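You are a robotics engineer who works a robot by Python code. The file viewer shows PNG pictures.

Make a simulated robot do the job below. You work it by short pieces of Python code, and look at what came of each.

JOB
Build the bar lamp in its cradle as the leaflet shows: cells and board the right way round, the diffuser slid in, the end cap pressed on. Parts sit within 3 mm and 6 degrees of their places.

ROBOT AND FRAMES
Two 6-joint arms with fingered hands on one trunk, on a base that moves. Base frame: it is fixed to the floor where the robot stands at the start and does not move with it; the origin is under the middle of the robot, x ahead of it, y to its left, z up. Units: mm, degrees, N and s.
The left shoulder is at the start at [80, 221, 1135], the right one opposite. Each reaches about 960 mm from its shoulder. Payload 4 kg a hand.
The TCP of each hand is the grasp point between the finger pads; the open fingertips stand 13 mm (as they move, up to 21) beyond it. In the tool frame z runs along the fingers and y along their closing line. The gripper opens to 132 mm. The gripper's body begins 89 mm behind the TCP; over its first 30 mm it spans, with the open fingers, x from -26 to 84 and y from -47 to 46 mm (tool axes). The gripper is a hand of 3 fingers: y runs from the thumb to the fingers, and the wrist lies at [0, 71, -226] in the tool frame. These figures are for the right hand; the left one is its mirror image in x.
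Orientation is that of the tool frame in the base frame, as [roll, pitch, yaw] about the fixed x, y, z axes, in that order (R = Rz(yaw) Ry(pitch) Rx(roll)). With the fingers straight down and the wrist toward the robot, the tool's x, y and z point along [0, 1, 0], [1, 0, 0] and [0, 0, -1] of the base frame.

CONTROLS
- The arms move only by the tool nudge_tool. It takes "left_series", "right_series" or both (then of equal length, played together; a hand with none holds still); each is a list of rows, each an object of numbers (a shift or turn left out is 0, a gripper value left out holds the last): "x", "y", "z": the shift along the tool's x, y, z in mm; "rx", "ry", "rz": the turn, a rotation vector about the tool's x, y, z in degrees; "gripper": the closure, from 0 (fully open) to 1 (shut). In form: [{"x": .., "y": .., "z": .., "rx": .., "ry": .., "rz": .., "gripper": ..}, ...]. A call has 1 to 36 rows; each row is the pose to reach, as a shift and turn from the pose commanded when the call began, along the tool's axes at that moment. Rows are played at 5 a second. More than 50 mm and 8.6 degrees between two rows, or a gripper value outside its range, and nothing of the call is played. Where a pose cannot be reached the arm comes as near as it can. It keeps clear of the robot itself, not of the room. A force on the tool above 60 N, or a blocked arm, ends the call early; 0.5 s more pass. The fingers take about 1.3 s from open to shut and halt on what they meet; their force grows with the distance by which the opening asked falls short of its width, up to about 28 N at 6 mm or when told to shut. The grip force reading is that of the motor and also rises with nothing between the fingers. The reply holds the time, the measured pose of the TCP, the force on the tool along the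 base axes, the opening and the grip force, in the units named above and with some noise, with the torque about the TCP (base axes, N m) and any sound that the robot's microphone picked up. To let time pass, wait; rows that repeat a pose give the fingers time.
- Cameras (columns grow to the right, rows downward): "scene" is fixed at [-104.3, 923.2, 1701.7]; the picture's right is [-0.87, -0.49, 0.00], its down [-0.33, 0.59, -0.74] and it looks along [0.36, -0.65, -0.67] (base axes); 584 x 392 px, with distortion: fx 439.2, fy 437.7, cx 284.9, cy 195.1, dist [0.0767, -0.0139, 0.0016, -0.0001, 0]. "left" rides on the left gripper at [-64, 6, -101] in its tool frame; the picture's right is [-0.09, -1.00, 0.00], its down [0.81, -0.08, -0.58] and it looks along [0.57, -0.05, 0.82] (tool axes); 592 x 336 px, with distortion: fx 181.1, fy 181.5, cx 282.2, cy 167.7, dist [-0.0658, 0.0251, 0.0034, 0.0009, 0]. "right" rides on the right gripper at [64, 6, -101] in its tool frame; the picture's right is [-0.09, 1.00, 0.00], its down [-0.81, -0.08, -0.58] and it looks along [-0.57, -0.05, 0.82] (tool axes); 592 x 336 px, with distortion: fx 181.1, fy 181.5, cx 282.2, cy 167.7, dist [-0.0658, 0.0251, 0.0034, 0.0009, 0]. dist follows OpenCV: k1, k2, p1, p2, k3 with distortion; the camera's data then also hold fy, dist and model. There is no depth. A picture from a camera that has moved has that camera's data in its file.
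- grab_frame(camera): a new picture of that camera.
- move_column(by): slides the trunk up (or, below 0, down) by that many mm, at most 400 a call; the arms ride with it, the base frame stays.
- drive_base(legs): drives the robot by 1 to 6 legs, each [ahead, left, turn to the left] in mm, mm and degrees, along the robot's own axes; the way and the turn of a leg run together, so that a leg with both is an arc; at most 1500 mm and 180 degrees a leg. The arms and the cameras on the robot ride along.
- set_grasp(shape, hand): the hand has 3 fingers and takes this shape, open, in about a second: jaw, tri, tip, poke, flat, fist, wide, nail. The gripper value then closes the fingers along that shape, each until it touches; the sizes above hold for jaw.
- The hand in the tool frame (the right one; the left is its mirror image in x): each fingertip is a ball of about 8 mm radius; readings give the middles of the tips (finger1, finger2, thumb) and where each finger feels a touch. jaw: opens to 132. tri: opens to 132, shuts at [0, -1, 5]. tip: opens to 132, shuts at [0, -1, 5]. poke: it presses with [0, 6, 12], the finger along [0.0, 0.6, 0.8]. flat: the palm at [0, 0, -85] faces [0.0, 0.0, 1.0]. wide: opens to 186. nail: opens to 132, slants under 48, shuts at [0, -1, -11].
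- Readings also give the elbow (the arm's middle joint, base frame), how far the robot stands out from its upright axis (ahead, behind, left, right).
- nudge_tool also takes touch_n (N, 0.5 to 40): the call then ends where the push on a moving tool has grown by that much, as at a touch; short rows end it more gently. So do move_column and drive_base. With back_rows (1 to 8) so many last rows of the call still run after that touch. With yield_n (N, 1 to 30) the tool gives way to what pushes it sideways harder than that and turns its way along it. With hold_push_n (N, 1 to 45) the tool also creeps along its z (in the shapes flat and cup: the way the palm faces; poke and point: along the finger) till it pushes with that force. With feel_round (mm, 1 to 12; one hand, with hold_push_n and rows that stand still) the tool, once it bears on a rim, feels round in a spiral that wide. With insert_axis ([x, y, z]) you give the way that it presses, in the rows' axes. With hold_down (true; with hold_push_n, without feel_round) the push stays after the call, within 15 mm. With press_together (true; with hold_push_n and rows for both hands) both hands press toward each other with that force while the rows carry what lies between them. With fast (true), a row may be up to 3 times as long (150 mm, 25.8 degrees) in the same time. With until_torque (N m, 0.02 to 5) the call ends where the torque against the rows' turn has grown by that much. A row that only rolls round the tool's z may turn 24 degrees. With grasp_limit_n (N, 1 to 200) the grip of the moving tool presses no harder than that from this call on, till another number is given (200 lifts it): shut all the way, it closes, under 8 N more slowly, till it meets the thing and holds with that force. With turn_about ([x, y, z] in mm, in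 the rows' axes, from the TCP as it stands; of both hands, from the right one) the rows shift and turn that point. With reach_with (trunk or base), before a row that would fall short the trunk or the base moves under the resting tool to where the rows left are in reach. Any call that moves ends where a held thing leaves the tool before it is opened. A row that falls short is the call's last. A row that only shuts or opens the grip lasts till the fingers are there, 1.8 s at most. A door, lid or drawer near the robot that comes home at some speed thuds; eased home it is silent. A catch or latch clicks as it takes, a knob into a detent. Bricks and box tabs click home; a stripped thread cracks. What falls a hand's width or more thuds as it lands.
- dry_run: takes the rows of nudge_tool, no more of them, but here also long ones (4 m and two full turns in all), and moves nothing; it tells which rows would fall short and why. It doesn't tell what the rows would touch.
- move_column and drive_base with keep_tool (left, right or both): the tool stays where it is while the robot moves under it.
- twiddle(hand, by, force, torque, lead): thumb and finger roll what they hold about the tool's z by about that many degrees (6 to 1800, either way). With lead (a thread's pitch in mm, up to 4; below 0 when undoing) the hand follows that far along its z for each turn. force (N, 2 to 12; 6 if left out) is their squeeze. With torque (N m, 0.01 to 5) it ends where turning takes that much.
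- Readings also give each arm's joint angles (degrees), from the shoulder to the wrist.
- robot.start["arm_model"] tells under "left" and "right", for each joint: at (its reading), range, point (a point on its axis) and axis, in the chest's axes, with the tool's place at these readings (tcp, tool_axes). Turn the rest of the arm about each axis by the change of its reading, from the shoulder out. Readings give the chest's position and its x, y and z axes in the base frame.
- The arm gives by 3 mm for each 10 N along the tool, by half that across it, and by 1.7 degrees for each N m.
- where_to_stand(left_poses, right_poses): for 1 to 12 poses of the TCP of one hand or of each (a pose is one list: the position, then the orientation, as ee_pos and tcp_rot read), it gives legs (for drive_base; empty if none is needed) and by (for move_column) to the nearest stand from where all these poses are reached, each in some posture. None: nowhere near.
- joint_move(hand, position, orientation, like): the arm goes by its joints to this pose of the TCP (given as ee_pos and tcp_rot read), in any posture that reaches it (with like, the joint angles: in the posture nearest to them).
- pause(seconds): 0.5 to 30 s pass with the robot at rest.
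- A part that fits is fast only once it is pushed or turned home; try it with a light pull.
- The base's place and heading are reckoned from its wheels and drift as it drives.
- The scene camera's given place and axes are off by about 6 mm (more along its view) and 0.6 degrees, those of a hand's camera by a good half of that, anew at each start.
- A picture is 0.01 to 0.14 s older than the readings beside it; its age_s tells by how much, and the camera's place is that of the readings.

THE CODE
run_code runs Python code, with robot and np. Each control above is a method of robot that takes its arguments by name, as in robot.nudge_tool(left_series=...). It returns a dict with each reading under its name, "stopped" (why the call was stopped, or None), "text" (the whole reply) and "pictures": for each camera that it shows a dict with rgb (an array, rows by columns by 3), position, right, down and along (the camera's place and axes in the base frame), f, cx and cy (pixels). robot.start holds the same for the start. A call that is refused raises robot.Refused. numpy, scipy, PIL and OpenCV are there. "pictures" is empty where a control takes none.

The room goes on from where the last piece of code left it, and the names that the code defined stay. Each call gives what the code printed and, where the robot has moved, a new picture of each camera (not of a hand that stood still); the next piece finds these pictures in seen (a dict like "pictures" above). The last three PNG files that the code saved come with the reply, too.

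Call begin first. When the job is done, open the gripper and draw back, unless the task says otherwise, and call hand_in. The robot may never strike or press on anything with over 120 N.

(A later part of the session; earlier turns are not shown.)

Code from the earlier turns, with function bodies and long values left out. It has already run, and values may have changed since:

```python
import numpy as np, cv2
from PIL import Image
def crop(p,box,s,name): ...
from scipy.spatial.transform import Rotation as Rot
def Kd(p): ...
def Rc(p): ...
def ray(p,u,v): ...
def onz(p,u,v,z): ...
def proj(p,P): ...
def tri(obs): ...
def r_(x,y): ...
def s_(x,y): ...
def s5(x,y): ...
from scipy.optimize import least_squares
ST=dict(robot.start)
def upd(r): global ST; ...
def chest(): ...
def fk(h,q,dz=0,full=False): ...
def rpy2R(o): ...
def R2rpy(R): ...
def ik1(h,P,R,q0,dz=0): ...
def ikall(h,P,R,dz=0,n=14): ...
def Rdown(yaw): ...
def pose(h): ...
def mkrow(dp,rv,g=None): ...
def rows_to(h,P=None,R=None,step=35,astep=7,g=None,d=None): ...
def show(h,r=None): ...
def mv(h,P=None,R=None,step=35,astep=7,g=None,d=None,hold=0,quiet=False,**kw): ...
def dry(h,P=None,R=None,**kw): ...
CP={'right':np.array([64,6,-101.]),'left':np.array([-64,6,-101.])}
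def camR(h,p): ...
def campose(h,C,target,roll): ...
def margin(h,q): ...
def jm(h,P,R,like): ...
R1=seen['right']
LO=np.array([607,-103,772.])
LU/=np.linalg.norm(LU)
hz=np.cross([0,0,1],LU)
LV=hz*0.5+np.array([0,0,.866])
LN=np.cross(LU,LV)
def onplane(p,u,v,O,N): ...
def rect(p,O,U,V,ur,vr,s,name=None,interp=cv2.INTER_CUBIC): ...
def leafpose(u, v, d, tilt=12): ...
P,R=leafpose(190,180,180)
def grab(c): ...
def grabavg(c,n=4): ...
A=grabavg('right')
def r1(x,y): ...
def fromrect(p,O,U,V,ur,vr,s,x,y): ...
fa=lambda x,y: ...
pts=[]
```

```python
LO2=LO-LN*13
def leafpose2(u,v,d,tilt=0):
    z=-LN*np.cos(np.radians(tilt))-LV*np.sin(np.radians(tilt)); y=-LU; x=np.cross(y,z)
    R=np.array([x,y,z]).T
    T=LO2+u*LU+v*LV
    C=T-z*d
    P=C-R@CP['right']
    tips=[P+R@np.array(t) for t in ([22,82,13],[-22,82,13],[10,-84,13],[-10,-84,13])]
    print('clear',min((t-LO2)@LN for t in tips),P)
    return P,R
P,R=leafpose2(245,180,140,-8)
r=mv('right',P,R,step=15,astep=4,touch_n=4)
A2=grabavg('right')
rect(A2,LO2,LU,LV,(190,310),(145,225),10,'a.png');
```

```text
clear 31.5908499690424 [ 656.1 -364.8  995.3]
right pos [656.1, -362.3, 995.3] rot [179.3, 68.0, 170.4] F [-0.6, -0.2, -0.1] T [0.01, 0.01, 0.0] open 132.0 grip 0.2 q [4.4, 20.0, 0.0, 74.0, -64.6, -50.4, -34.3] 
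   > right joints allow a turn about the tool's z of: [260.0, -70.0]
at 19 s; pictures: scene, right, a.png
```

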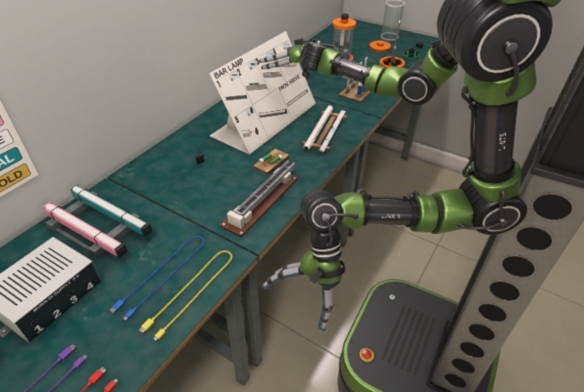

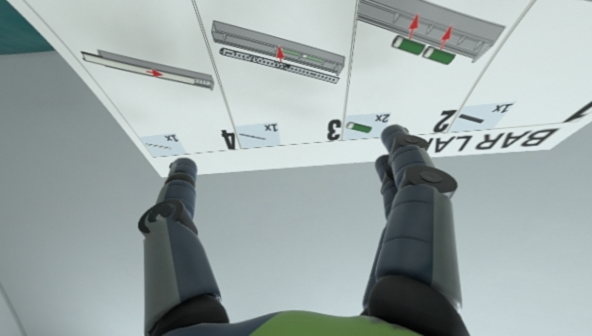

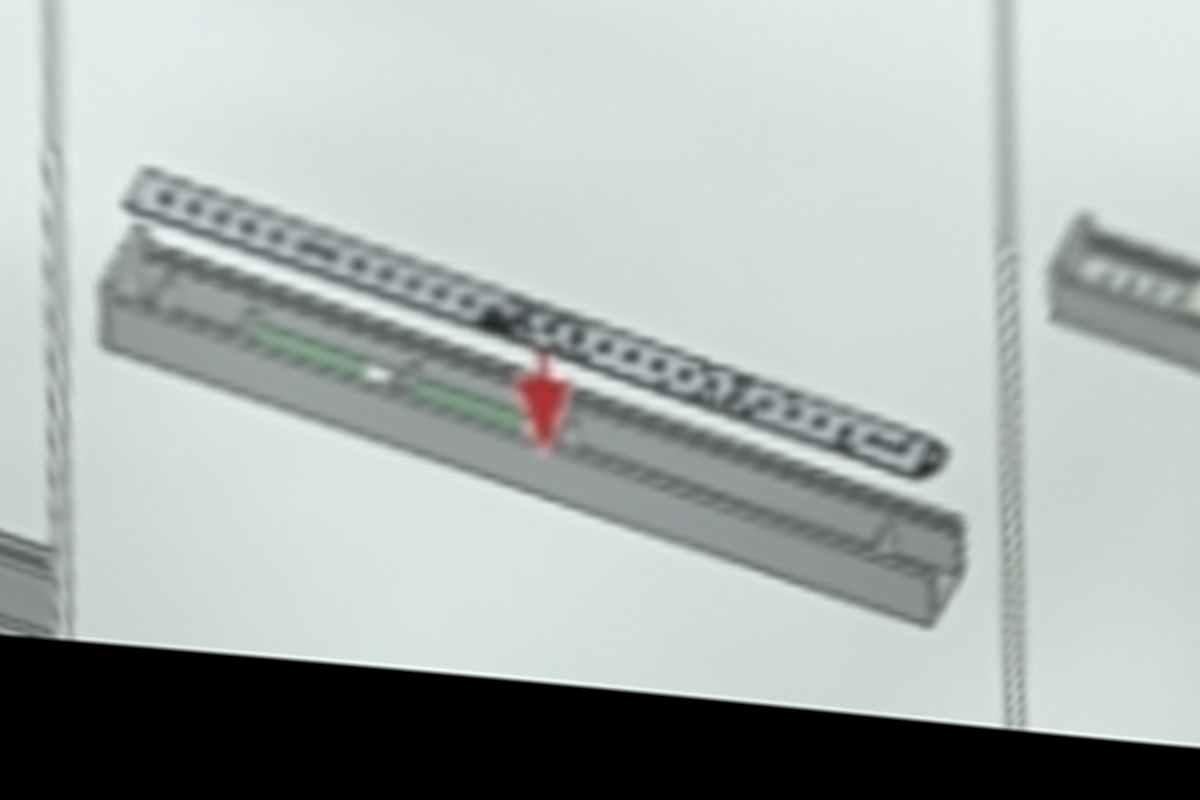

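```python
rect(A2,LO2,LU,LV,(285,405),(150,225),10,'a.png');
P,R=leafpose2(190,100,185,8)
r=mv('right',P,R,step=20,astep=4)
A3=grabavg('right')
rect(A3,LO2,LU,LV,(0,400),(0,130),3.5,'b.png');
P,R=leafpose2(65,70,160,8)
print(ik1('right',P,R,ST['right_joint angles']), P+R@CP['right'])
```

```text
clear 58.337579231653095 [ 610.7 -302.   954.2]
right pos [609.8, -301.9, 953.9] rot [-179.8, 52.3, 171.1] F [0.6, 0.6, -0.2] T [-0.02, -0.01, 0.03] open 132.0 grip 0.0 q [-1.9, 17.2, 0.0, 80.1, -55.0, -65.8, -49.8] 
   > right joints allow a turn about the tool's z of: [260.0, -90.0]
clear 33.58196680798948 [ 634.7 -179.2  912.9]
(array([-15. ,  25.7,   0. ,  60.5, -61.6, -71.3, -32.5]), np.float64(7.850206411358785e-13)) [ 518.1 -154.8  924.6]
at 21 s; pictures: scene, right, a.png, b.png
```

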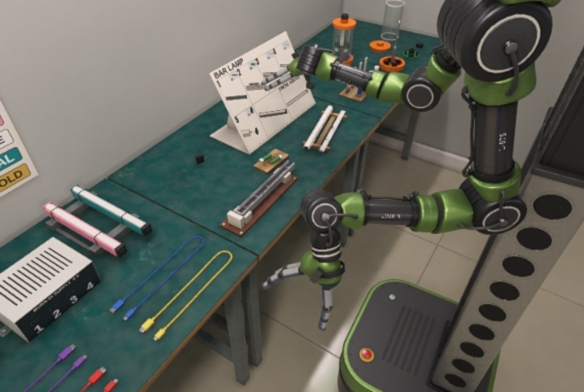

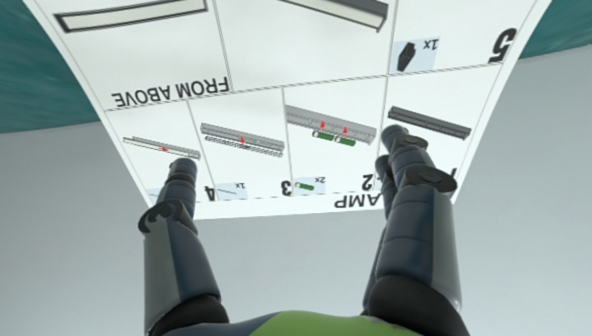

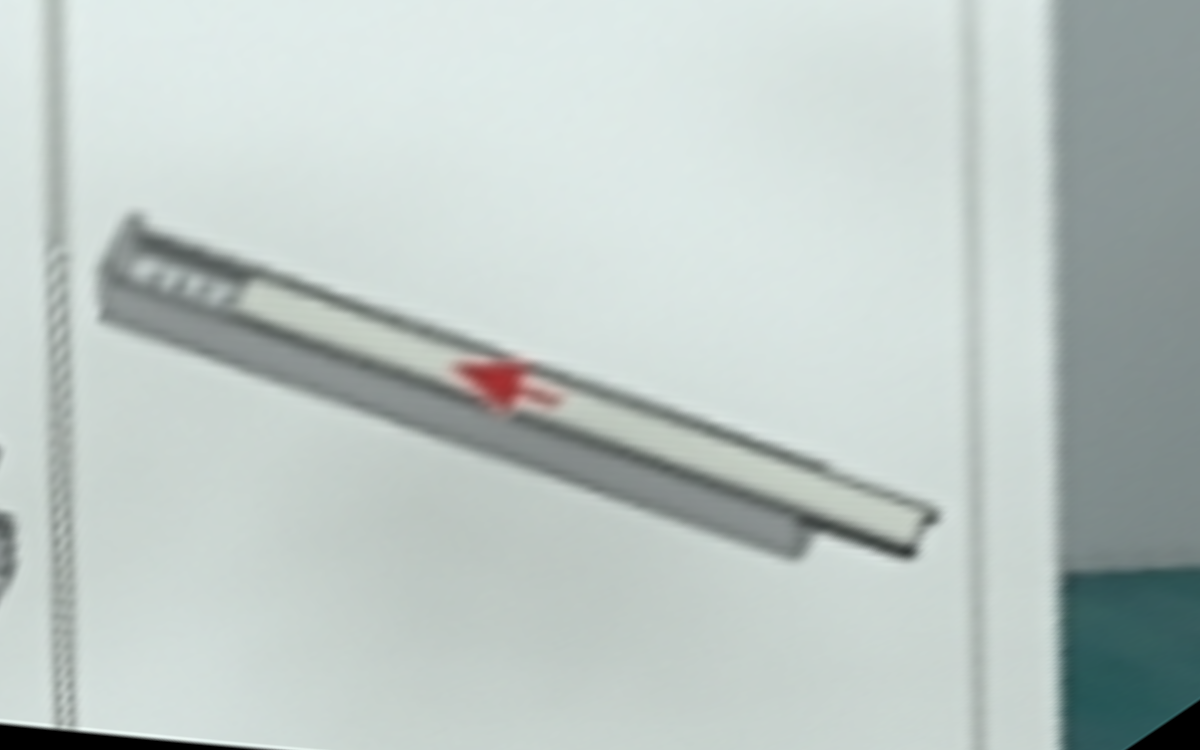

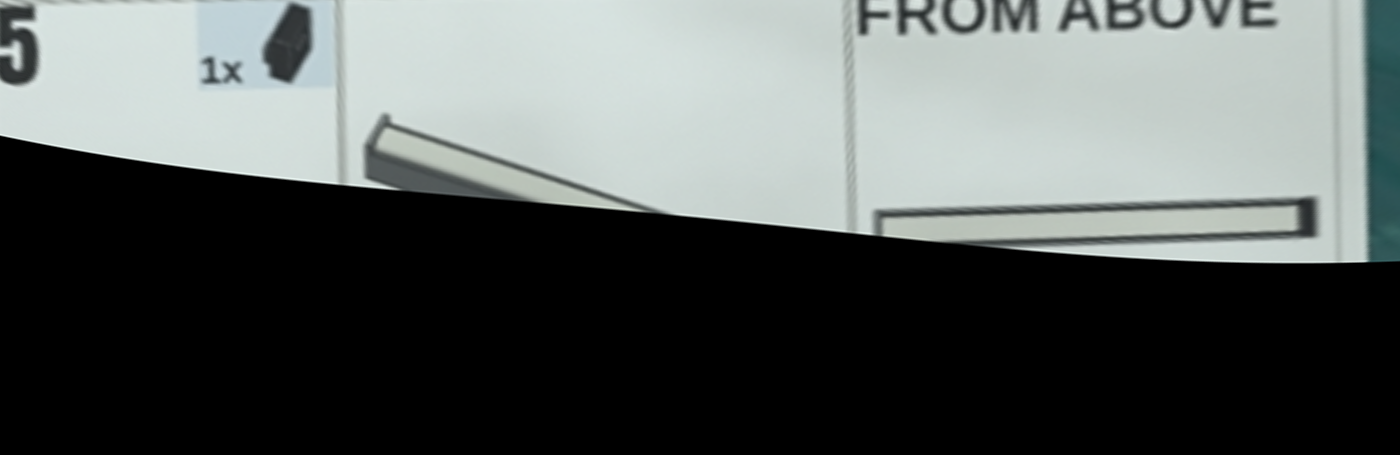

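```python
P,R=leafpose2(75,60,175,18)
P=P-LV*18
print(P+R@CP['right'])
r=mv('right',P,R,step=20,astep=4)
A4=grabavg('right')
rect(A4,LO2,LU,LV,(0,130),(20,140),9,'a.png');
rect(A4,LO2,LU,LV,(90,260),(20,130),7,'b.png');
```

```text
clear 31.437602662375866 [ 633.3 -189.1  915.3]
[ 511.6 -163.9  931.9]
right pos [627.0, -187.4, 901.9] rot [-179.9, 41.8, 171.1] F [0.0, 0.4, -0.4] T [-0.02, -0.02, -0.01] open 132.0 grip 0.0 q [-13.4, 27.8, 0.0, 60.1, -54.7, -75.6, -43.1] 
   > right joints allow a turn about the tool's z of: [240.0, -100.0]
at 23 s; pictures: scene, right, a.png, b.png
```

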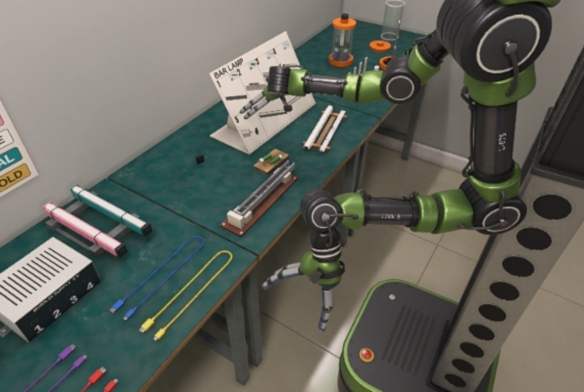

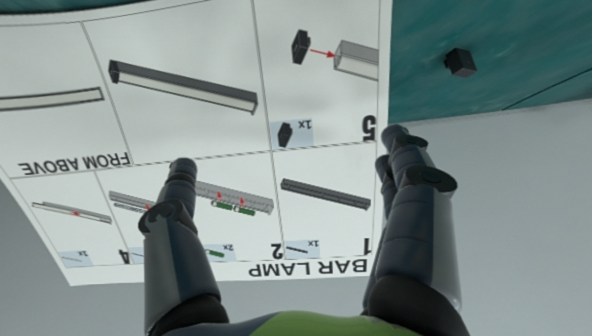

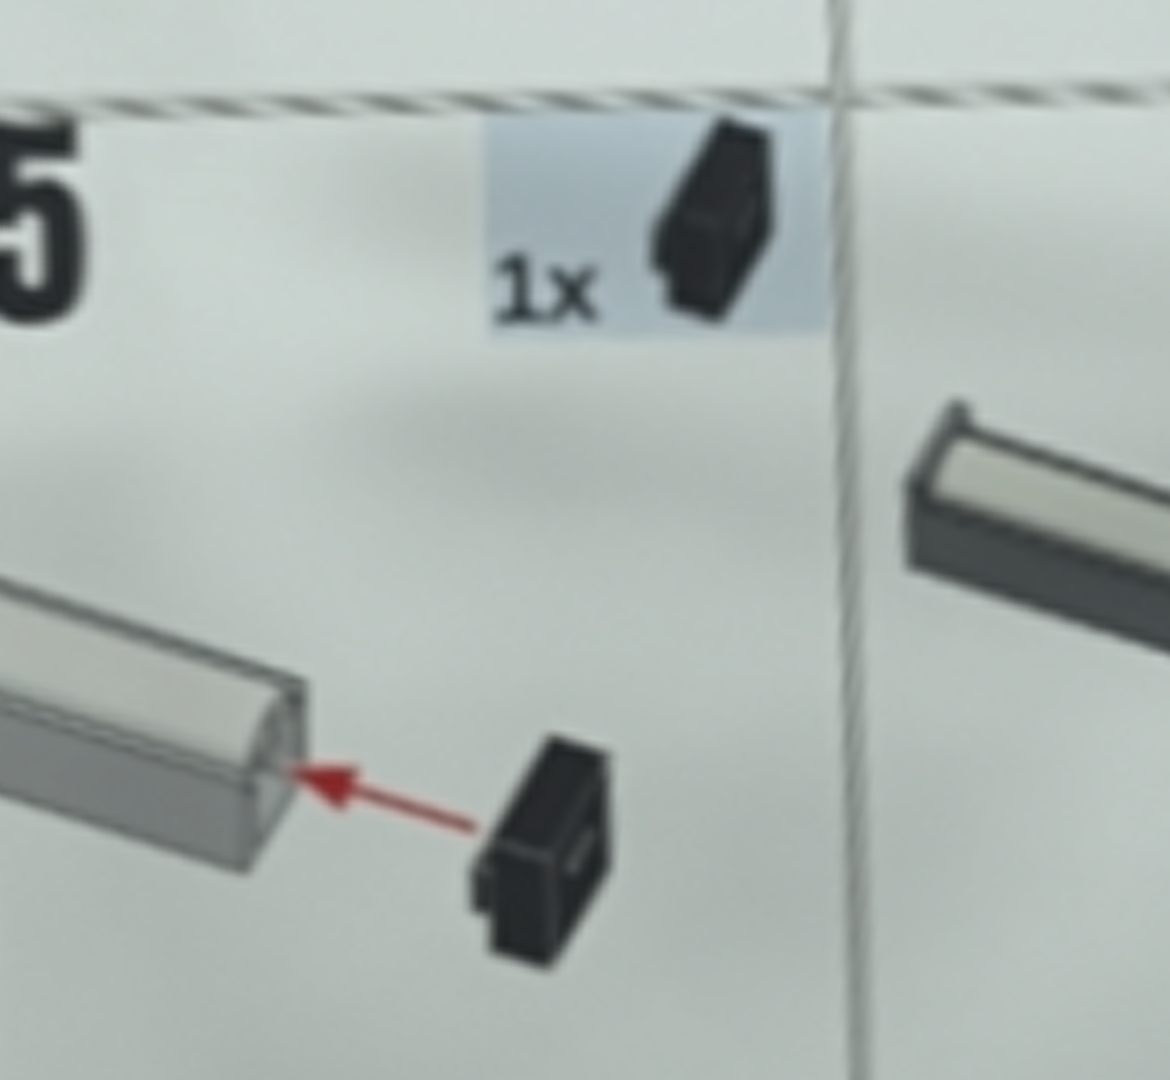

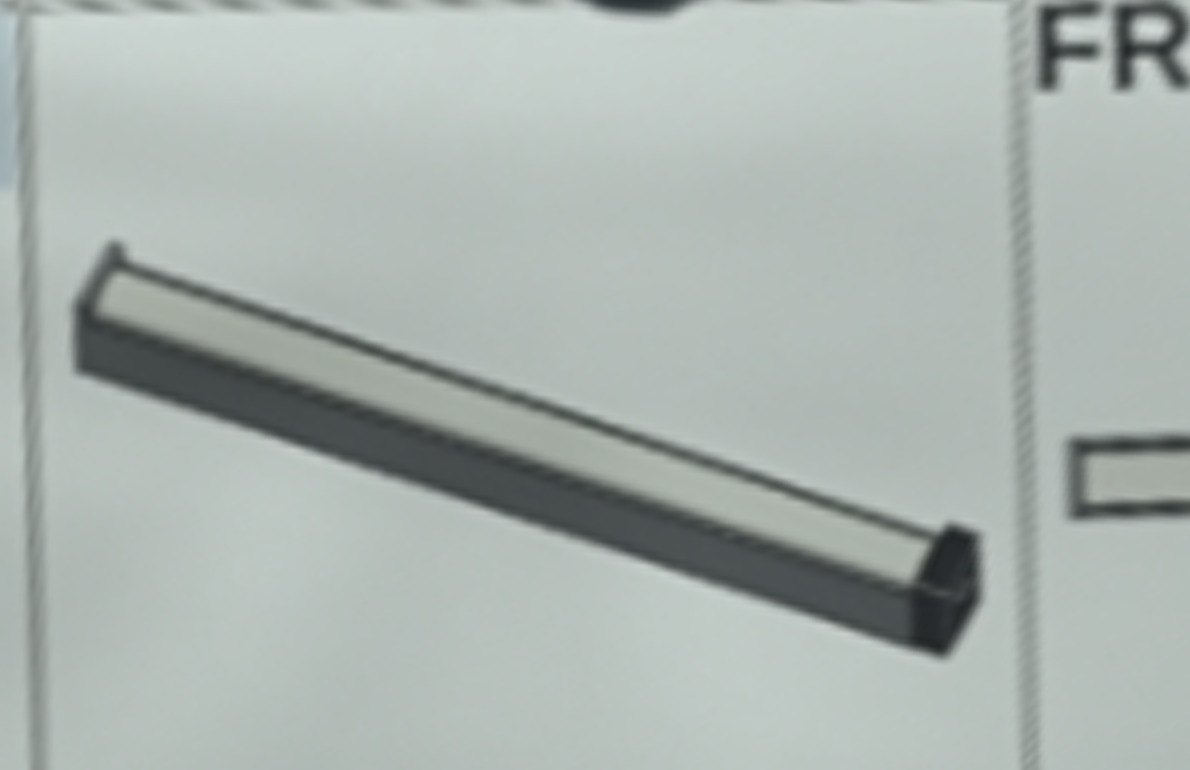

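```python
r=mv('right',d=LN*130+[0,0,30],step=30,quiet=True)
P=np.array([470,-110,960.]);R=Rdown(-100)
print(ik1('right',P,R,[-15,20,0,80,-20,-70,-150]))
dry('right',P,R)
r=mv('right',P,R)
V={}
V['a']=grabavg('right')
def big(p,name,box=(0,0,592,336),s=2.5): crop(p,box,s,name)
big(V['a'],'a.png')
```

```text
(array([ -15.3,   15.3,    0. ,   98.5,  -16.4,  -77.1, -156.3]), np.float64(4.955604572621018e-13))
every row is in reach
right fingertips at the last pose, as now bent (base frame): [[397.0, -111.0, 954.0], [401.0, -88.0, 954.0], [545.0, -125.0, 955.0]]
right pos [472.7, -112.7, 960.2] rot [179.8, -0.4, -99.8] F [-0.1, 0.2, 0.6] T [-0.02, 0.02, 0.0] open 132.0 grip 0.0 q [-14.9, 15.5, 0.0, 98.3, -16.2, -77.0, -156.9] 
   > right joints allow a turn about the tool's z of: [80.0, -10.0]
at 28 s; pictures: scene, right, a.png
```

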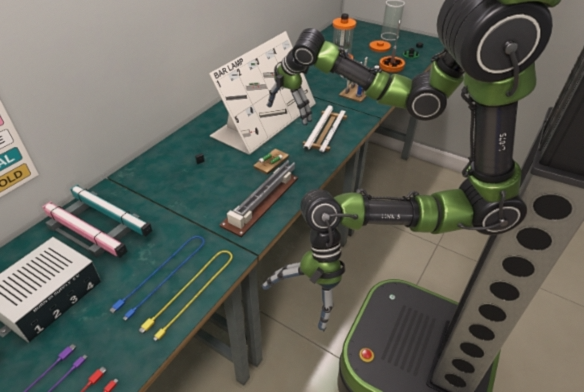

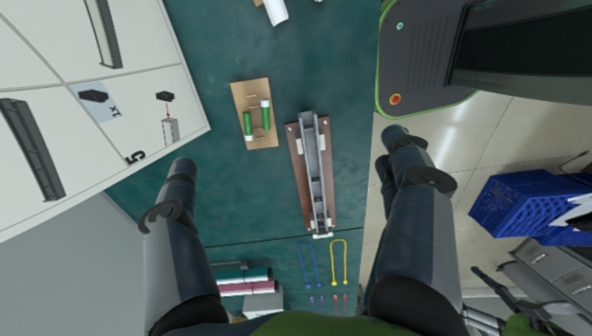

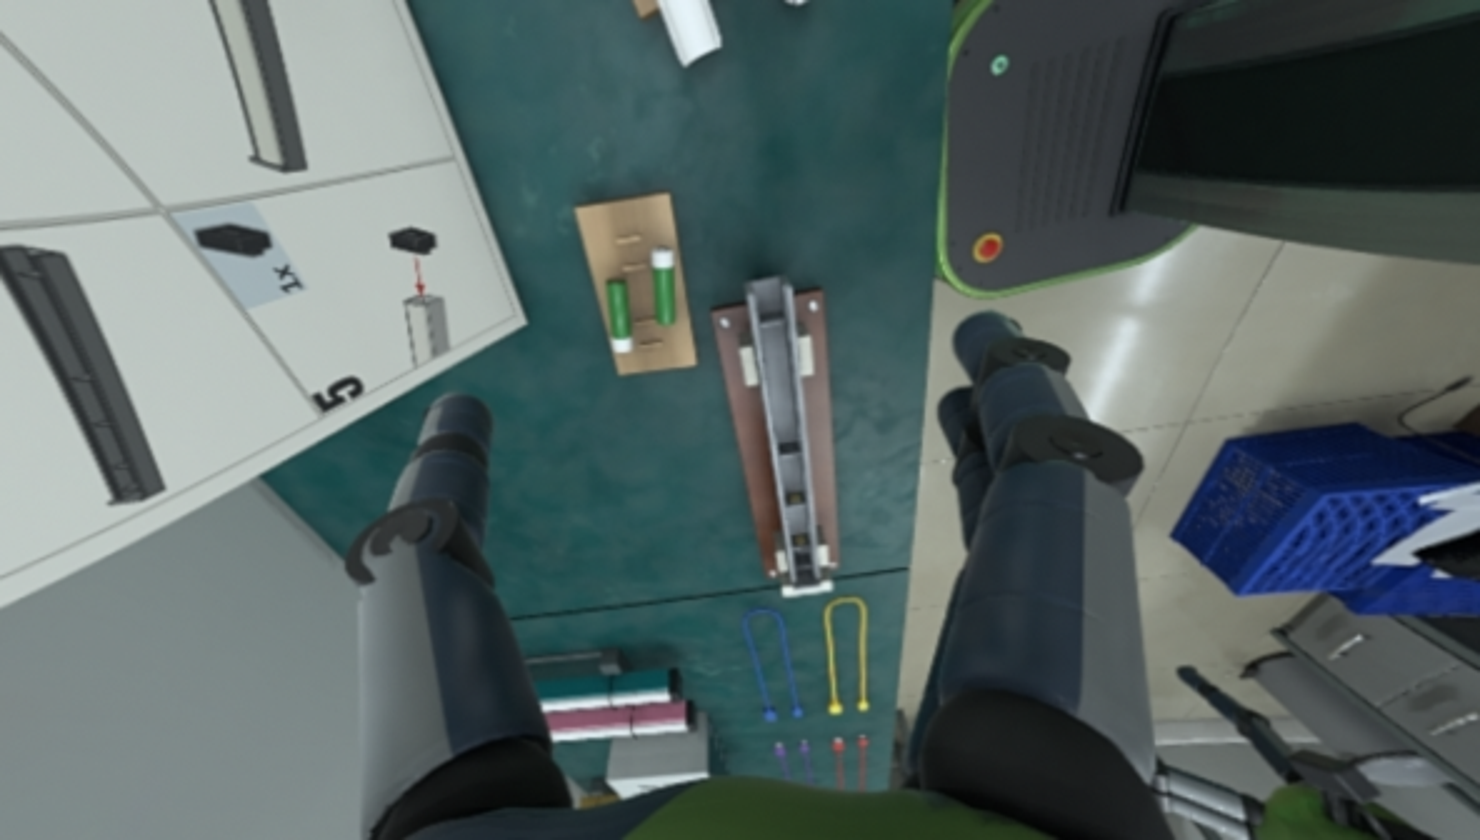

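```python
def look(name,P,R,h='right',n=4):
    r=mv(h,P,R,quiet=True); upd(robot.pause(seconds=0.5)); V[name]=grabavg(h,n); show(h); return V[name]
p=look('b',[450,-60,905],Rdown(-100)); big(p,'a.png',(150,0,450,260),4)
p=look('c',[460,120,905],Rdown(-94)); big(p,'b.png',(150,0,450,260),4)
```

```text
right pos [448.0, -62.9, 903.4] rot [180.0, 0.0, -99.9] F [-0.8, -0.1, 0.5] T [0.03, -0.03, 0.02] open 132.0 grip 0.0 q [-21.8, 12.4, 0.0, 92.8, -21.0, -70.8, -147.5] 
right pos [460.9, 123.5, 907.6] rot [-179.7, 0.2, -94.2] F [0.8, -0.2, -0.1] T [0.0, 0.02, 0.02] open 132.0 grip 0.1 q [-38.7, 28.8, 0.0, 69.2, -28.1, -68.5, -133.5]
at 32 s; pictures: scene, right, a.png, b.png
```

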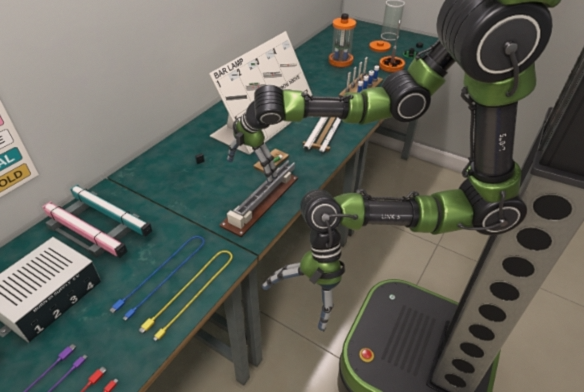

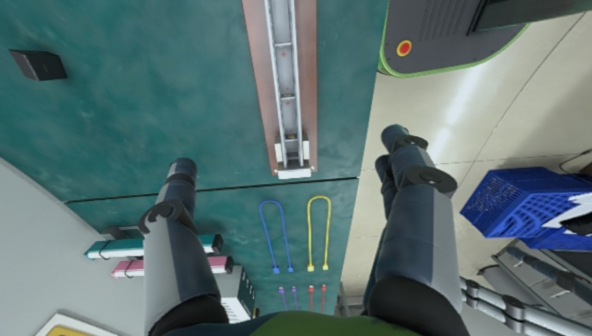

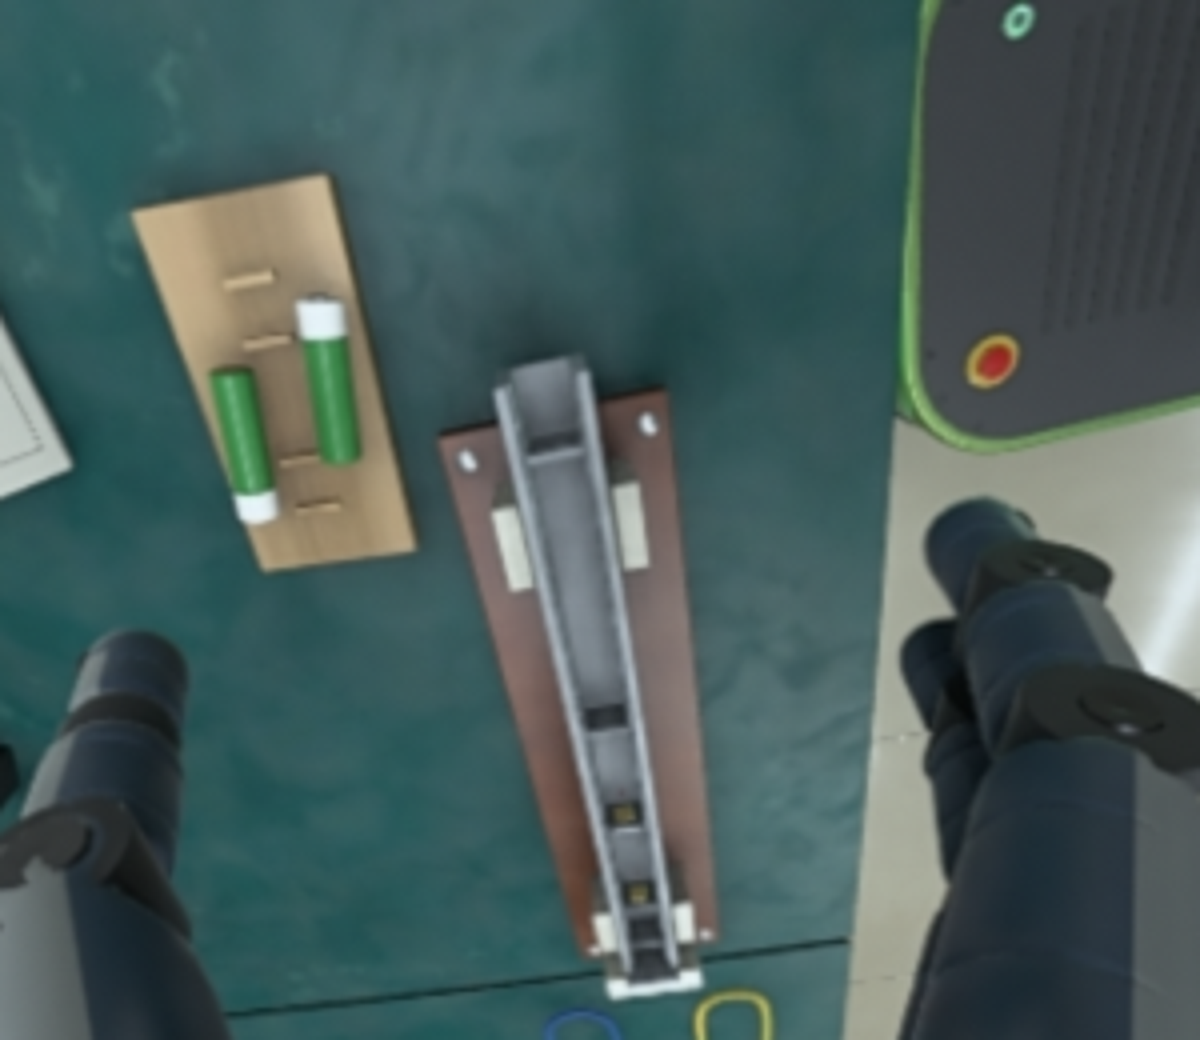

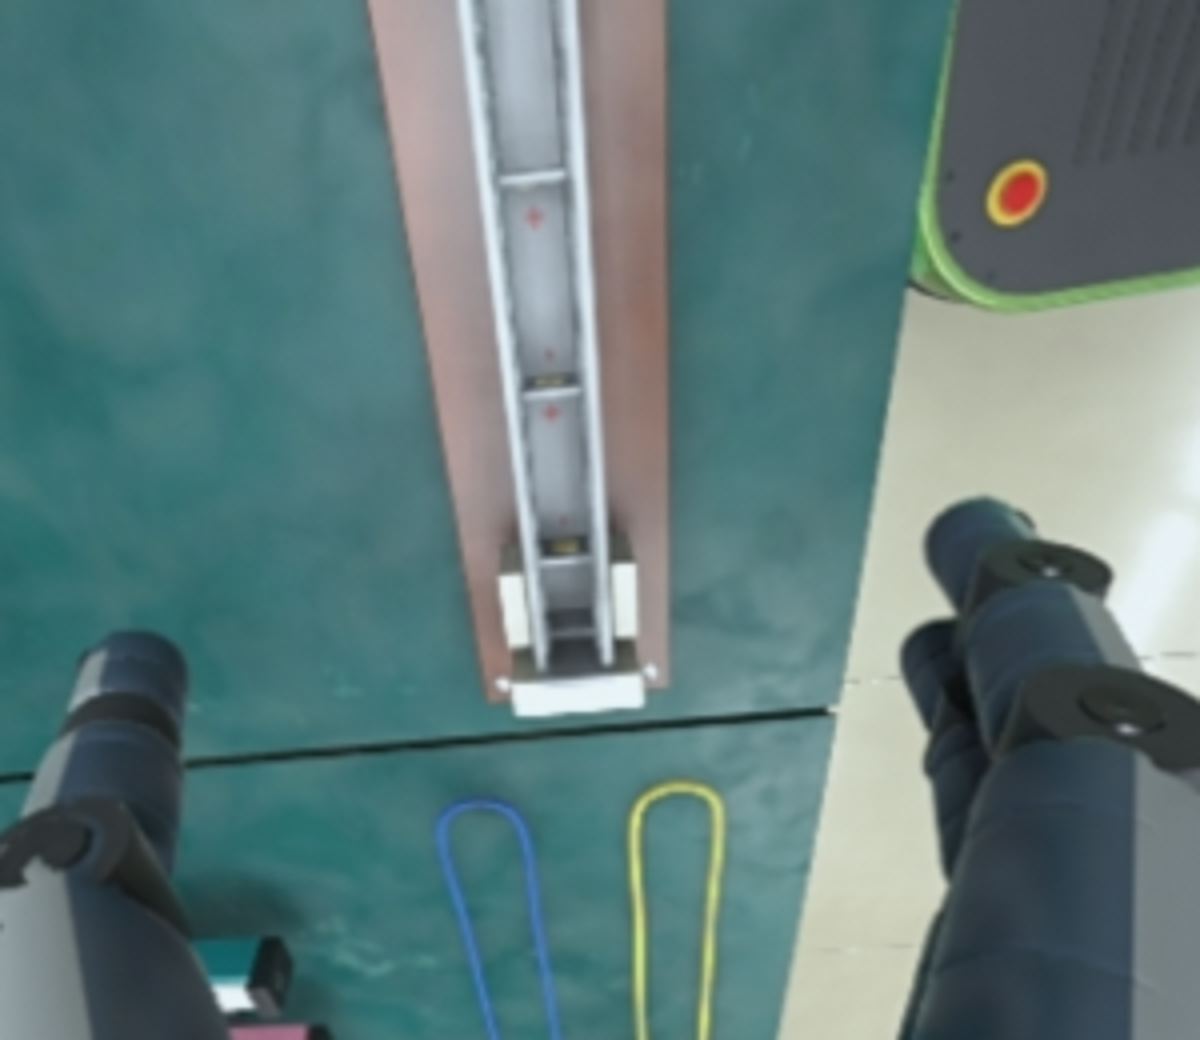

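```python
p=look('d',[470,60,905],Rdown(-176)); big(p,'a.png',(40,0,552,230),3)
p=look('e',[480,-100,895],Rdown(-176)); big(p,'b.png',(100,0,500,200),3.6)
p=look('f',[450,-370,900],Rdown(-186)); big(p,'c.png',(70,0,520,180),3.4)
```

```text
right pos [470.2, 60.6, 903.5] rot [179.9, -0.2, -176.0] F [0.4, 0.7, 0.7] T [0.05, 0.02, 0.01] open 132.0 grip 0.1 q [-34.3, 42.0, 0.0, 45.9, -35.4, -107.3, -64.6] 
right pos [479.6, -100.6, 897.9] rot [-179.9, -0.1, -175.9] F [-0.8, -0.3, 0.1] T [-0.01, 0.0, 0.02] open 132.0 grip 0.1 q [-20.1, 28.2, 0.0, 68.5, -40.0, -105.5, -81.9] 
right pos [451.6, -371.3, 896.7] rot [180.0, 0.2, 173.9] F [0.0, 0.0, -0.5] T [0.02, 0.01, 0.01] open 132.0 grip 0.0 q [9.0, 20.6, 0.0, 80.2, -40.2, -96.1, -98.8]
at 41 s; pictures: scene, right, a.png, b.png, c.png
```

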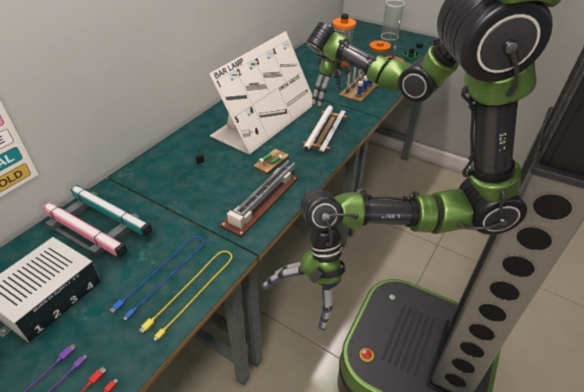

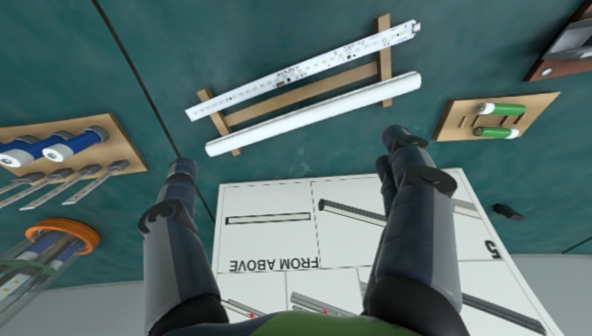

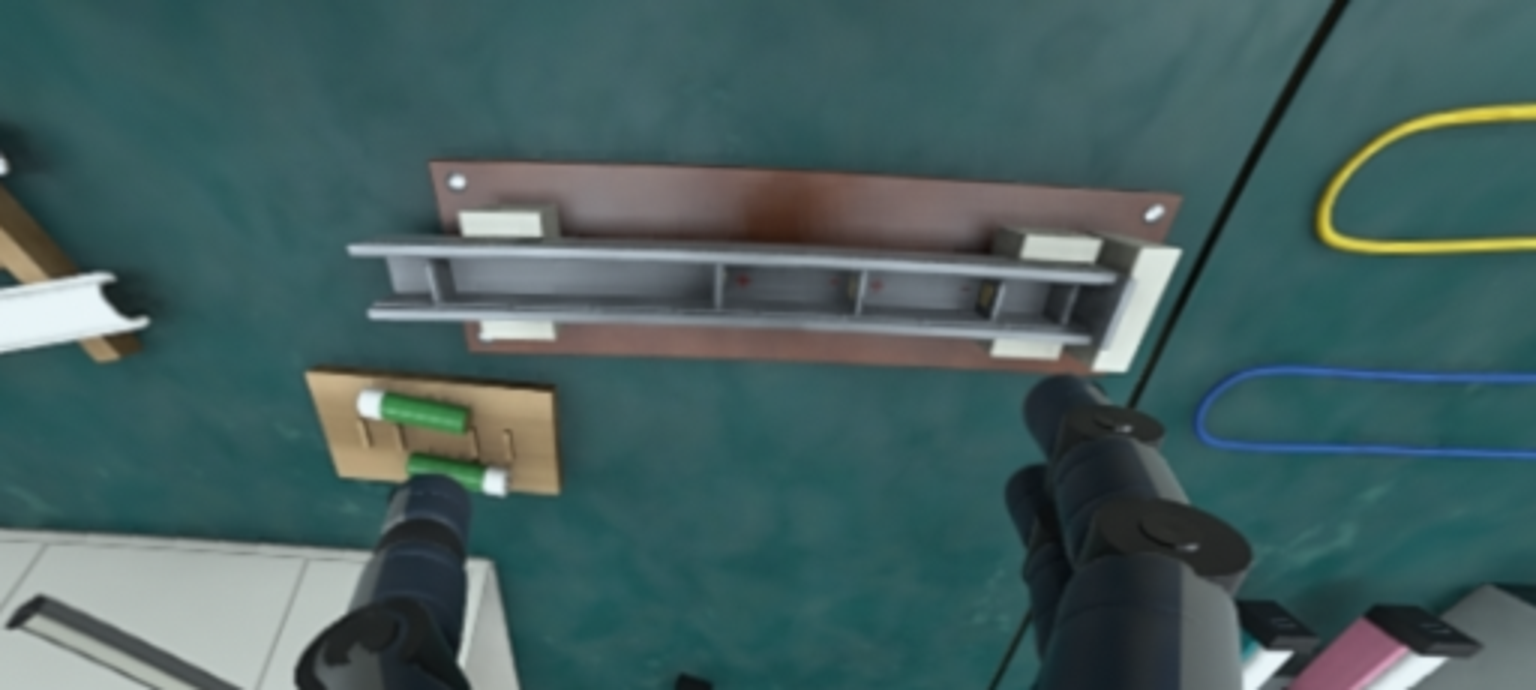

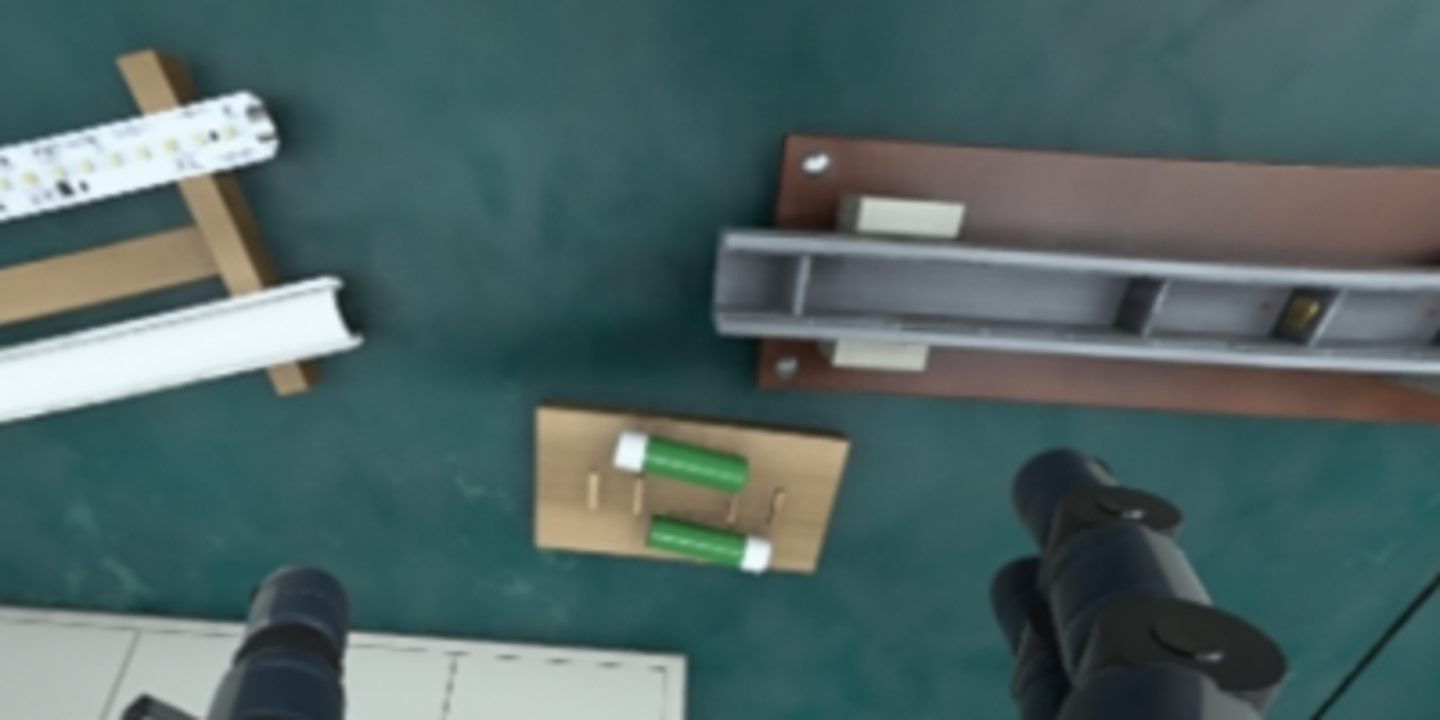

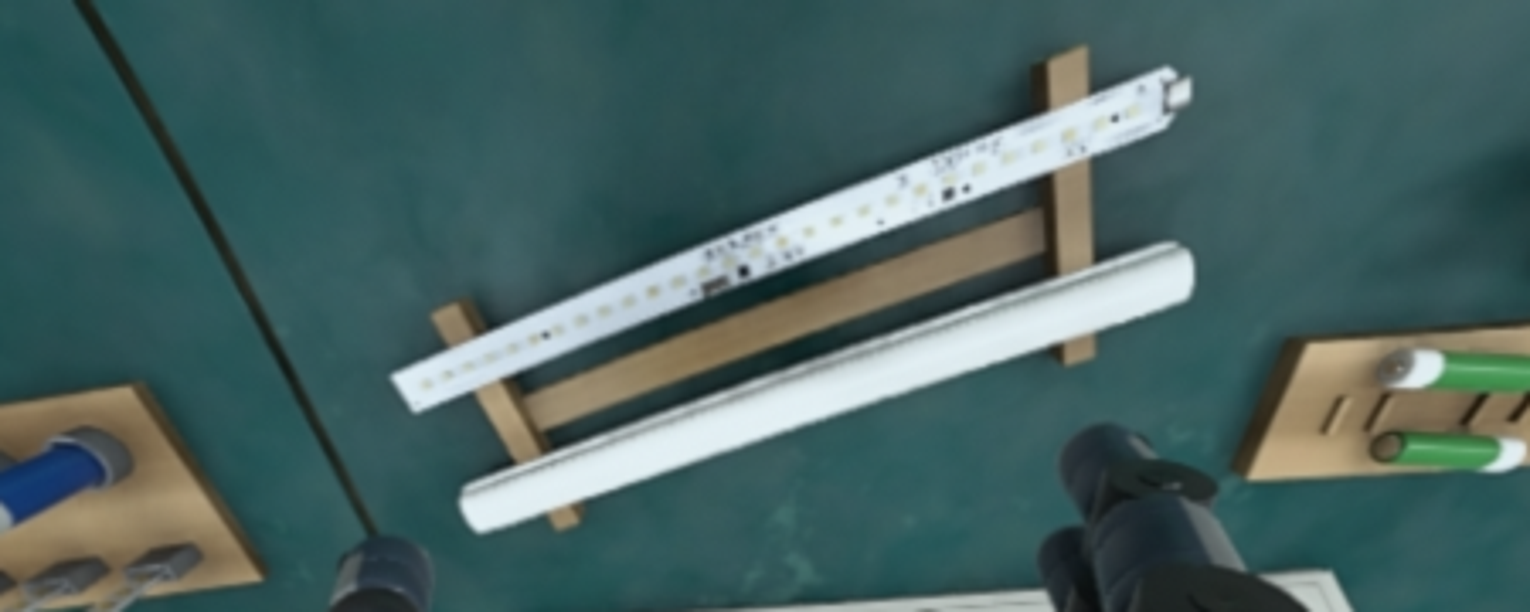

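```python
def px(name,box,s):
    return lambda x,y:(V[name],box[0]+(x+.5)/s-.5,box[1]+(y+.5)/s-.5)
a_=px('a',(0,0),2.5);b_=px('b',(150,0),4);c_=px('c',(150,0),4);d_=px('d',(40,0),3);e_=px('e',(100,0),3.6);f_=px('f',(70,0),3.4)
PTS={
'screwNR':[a_(814,306),b_(648,424),d_(457,181),e_(816,163)],
'screwFR':[a_(725,322),b_(468,461),e_(786,367)],
'screwNL':[b_(706,934),c_(650,671),d_(1155,213)],
'baseNR':[a_(822,289),b_(666,388),d_(431,162),e_(785,135)],
'baseFR':[a_(712,311),b_(439,436),d_(469,351),e_(757,387)],
'baseNL':[c_(668,686),d_(1181,197),b_(719,940)],
'standNR':[a_(669,193),b_(329,175),d_(305,372),e_(537,407),f_(1291,343)],
'standFR':[a_(575,208),b_(132,213),d_(338,477),e_(535,546),f_(1248,480)],
'standNL':[a_(696,365),b_(416,549),d_(554,391),e_(849,439)],
'standFL':[a_(618,375),b_(263,571),d_(559,494),e_(813,572)],
'plus1':[c_(534,216),d_(743,281)],
'plus2':[c_(551,412),d_(877,286)],
'rib0':[b_(555,455),d_(433,283),e_(802,285)],
'rib1':[c_(532,179),d_(720,287),e_(1157,309)],
'rib2':[c_(552,394),d_(861,293),e_(1329,316)],
'rib3':[c_(566,561),d_(998,299)],
'railN':[b_(585,376),d_(350,248),e_(724,237)],
'railF':[b_(501,391),d_(370,314),e_(718,326)],
'c1white':[a_(662,257),b_(322,319),d_(371,405),e_(631,452),f_(1420,370)],
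'c2white':[a_(622,346),b_(257,508),d_(495,482),e_(756,553),f_(1508,455)],
}
for k,o in PTS.items():
    X,e=tri(o);print(k,X,np.array(e).ravel())
```

```text
screwNR [414.8 -47.6 761.2] [-1.1 -0.6 -2.   0.3 -1.9 -2.5  2.8 -1.5]
screwFR [472.9 -57.5 779.1] [ 0.8  0.  -2.  -0.2  0.6 -0.9]
screwNL [431.1 238.3 760.4] [-0.9  0.7 -0.7 -0.7  1.3 -3. ]
baseNR [407.3 -57.3 759. ] [-1.  -0.6 -2.5  0.3 -2.3 -3.   2.9 -1.5]
baseFR [483.7 -61.9 761.6] [-1.1 -0.4 -2.4  0.7 -1.7 -2.2  2.3 -1.6]
baseNL [424.8 246.9 760.1] [-1.1 -0.9  1.8 -3.7 -0.9  0.8]
standNR [ 491.2 -144.8  755.7] [-2.6 -2.9 -4.4 -2.3  1.6 -3.   1.4 -1.4  5.6 -1. ]
standFR [ 549.  -151.4  760.7] [-2.4 -1.8 -4.2 -1.6  0.6 -2.5  1.6 -1.   3.  -0.5]
standNL [504.9 -25.2 762.1] [-0.7 -0.7 -2.   0.4 -1.2 -2.   2.6 -0.6]
standFL [562.7 -33.3 764.5] [-0.6 -0.5 -2.2  0.5 -1.  -1.7  2.2 -0.6]
plus1 [450.6  67.4 804.7] [-0.1 -1.1  0.9  0.1]
plus2 [453.7 115.8 801.8] [-0.1 -0.7  0.6  0.1]
rib0 [447.  -54.9 787.6] [-3.4  0.1 -1.6 -3.1  1.9 -0.4]
rib1 [454.1  58.7 783.4] [-4.3 -1.5  0.6 -2.7  1.9 -1.1]
rib2 [457.1 114.2 783.9] [-3.5 -1.1  0.7 -2.9  2.3 -0.6]
rib3 [455.6 155.9 814. ] [-0.1 -0.8  0.9  0.2]
railN [432.7 -78.1 795.6] [-3.5 -1.2 -2.1 -2.5  3.2 -0.9]
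railF [456.4 -79.7 795.4] [-3.6 -0.5 -1.7 -2.5  2.5 -0.9]
c1white [ 504.4 -109.4  770.7] [-1.7 -1.1 -3.8 -1.1  0.4 -2.4  1.3 -1.2  3.9 -1. ]
c2white [549.5 -60.1 771.4] [-1.3 -1.7 -2.7 -0.6  0.5 -1.9  1.7 -0.2  4.2 -0.7]
at 41 s; pictures: none, as the robot has not moved
```

```python
def corr(p,c):
    # c: rotvec(deg, cam frame), translation (cam frame)
    q=dict(p);M=Rc(p);q['position']=p['position']+M@c[3:6]
    M2=M@Rot.from_rotvec(np.radians(c[:3])).as_matrix();q['right'],q['down'],q['along']=M2.T
    if len(c)>6: q['f']=p['f']*(1+c[6]/100);q['fy']=p['fy']*(1+c[6]/100)
    return q
def ba(PTS,nc=6,perview=False):
    keys=list(PTS);X0=np.array([tri(PTS[k])[0] for k in keys])
    views=[];
    for k in keys:
        for p,u,v in PTS[k]:
            if not any(p is w for w in views): views.append(p)
    nv=len(views) if perview else 0
    def res(x):
        c=x[:nc];X=x[nc+6*nv:].reshape(-1,3);cv=[corr(w,c) for w in views]
        if perview: cv=[corr(w,x[nc+6*i:nc+6*i+6]) for i,w in enumerate(cv)]
        out=[]
        for k,Xk in zip(keys,X):
            for p,u,v in PTS[k]:
                i=[j for j,w in enumerate(views) if w is p][0]
                out+=list((proj(cv[i],Xk)[0]-[u,v])/0.4)
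        out+=list(c[:3]/0.6)+list(c[3:6]/5)+list(c[6:]/1)
        for i in range(nv): out+=list(x[nc+6*i:nc+6*i+3]/0.1)+list(x[nc+6*i+3:nc+6*i+6]/0.5)
        return np.array(out)
    s=least_squares(res,np.r_[np.zeros(nc+6*nv),X0.ravel()],loss='soft_l1')
    n=sum(len(PTS[k]) for k in keys)*2
    print('rms px',np.sqrt(np.mean(s.fun[:n]**2))*.4,'c',np.round(s.x[:nc],2).tolist())
    if perview: print(np.round(s.x[nc:nc+6*nv].reshape(-1,6),2).tolist())
    return s.x[:nc],dict(zip(keys,s.x[nc+6*nv:].reshape(-1,3))),s
c,X,s=ba(PTS)
for k in PTS: print(k,X[k],np.array([proj(corr(p,c),X[k])[0]-[u,v] for p,u,v in PTS[k]]).ravel())
c2,X2,s=ba(PTS,6,True)
```

```text
rms px 0.522124901637327 c [1.06, 0.09, 0.47, -3.07, -1.76, 0.84]
screwNR [411.6 -50.5 751.8] [ 0.5 -0.4  0.5  0.2  0.1  0.  -0.1  0.6]
screwFR [475.4 -55.2 751.9] [ 0.2 -0.2 -0.2  0.   0.1  0. ]
screwNL [431.2 249.4 740.3] [-0.1  0.2 -0.2  2.  -0.4 -0.6]
baseNR [403.9 -60.3 749.4] [ 0.5 -0.5 -0.1  0.2 -0.  -0.3  0.1  0.8]
baseFR [482.5 -65.6 751.1] [ 0.  -0.3 -0.2  0.4 -0.  -0.1 -0.  -0.1]
baseNL [424.4 258.6 739.6] [-0.6  1.6 -0.4 -1.2  0.   0.3]
standNR [ 488.1 -148.7  751. ] [-0.2 -1.6 -0.6 -0.9  1.5 -0.6  0.3  0.2  1.  -0.3]
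standFR [ 546.  -155.4  756.3] [ 0.3 -0.4 -0.1 -0.2  0.1 -0.1  0.7  0.6  0.1  0. ]
standNL [504.5 -28.3 751.3] [ 0.3 -0.6  0.   0.1  0.  -0.1  0.   0.5]
standFL [563.6 -37.  753.3] [ 0.4 -0.4 -0.2  0.1  0.1 -0.1  0.   0.2]
plus1 [451.7  64.5 772.6] [ 0.1  0.4 -0.6  0. ]
plus2 [455.7 120.2 769.1] [ 0.1  0.8 -0.8 -0. ]
rib0 [444.1 -57.7 780.3] [ 0.   0.1 -0.  -1.3 -0.1  0.6]
rib1 [451.3  55.6 781.5] [-0.5  0.2 -0.4 -0.6  0.1  0. ]
rib2 [454.4 111.1 782.1] [-0.1  0.3 -0.4 -0.9  0.   0.3]
rib3 [458.2 166.2 783.5] [ 0.1  0.7 -0.4 -0.1]
railN [429.7 -81.  788.9] [ 0.  -0.9 -0.1 -0.3  1.6  0.6]
railF [453.8 -82.8 788.5] [-0.1 -0.4 -0.1 -0.4  0.9  0.4]
c1white [ 501.3 -113.1  767.3] [ 0.8  0.2 -0.3 -0.1 -0.2  0.1  0.2  0.3 -0.2 -0.4]
c2white [546.9 -64.1 767.7] [ 0.8 -0.5  0.1  0.2 -0.3  0.4  0.5  1.3 -0.2 -0.3]
rms px 0.3434055641246735 c [0.31, 0.02, 0.28, -1.94, -3.84, -1.73]
[[0.16, 0.06, -0.0, 0.22, -0.45, -0.06], [-0.01, -0.02, -0.01, -0.09, 0.15, -0.48], [0.05, -0.02, -0.0, -0.23, -0.89, 0.12], [-0.03, -0.0, 0.02, 0.09, 0.16, 0.24], [-0.16, -0.01, -0.01, -0.16, 0.65, 0.07], [-0.0, 0.0, 0.02, 0.14, 0.04, -0.01]]
at 41 s; pictures: none, as the robot has not moved
```

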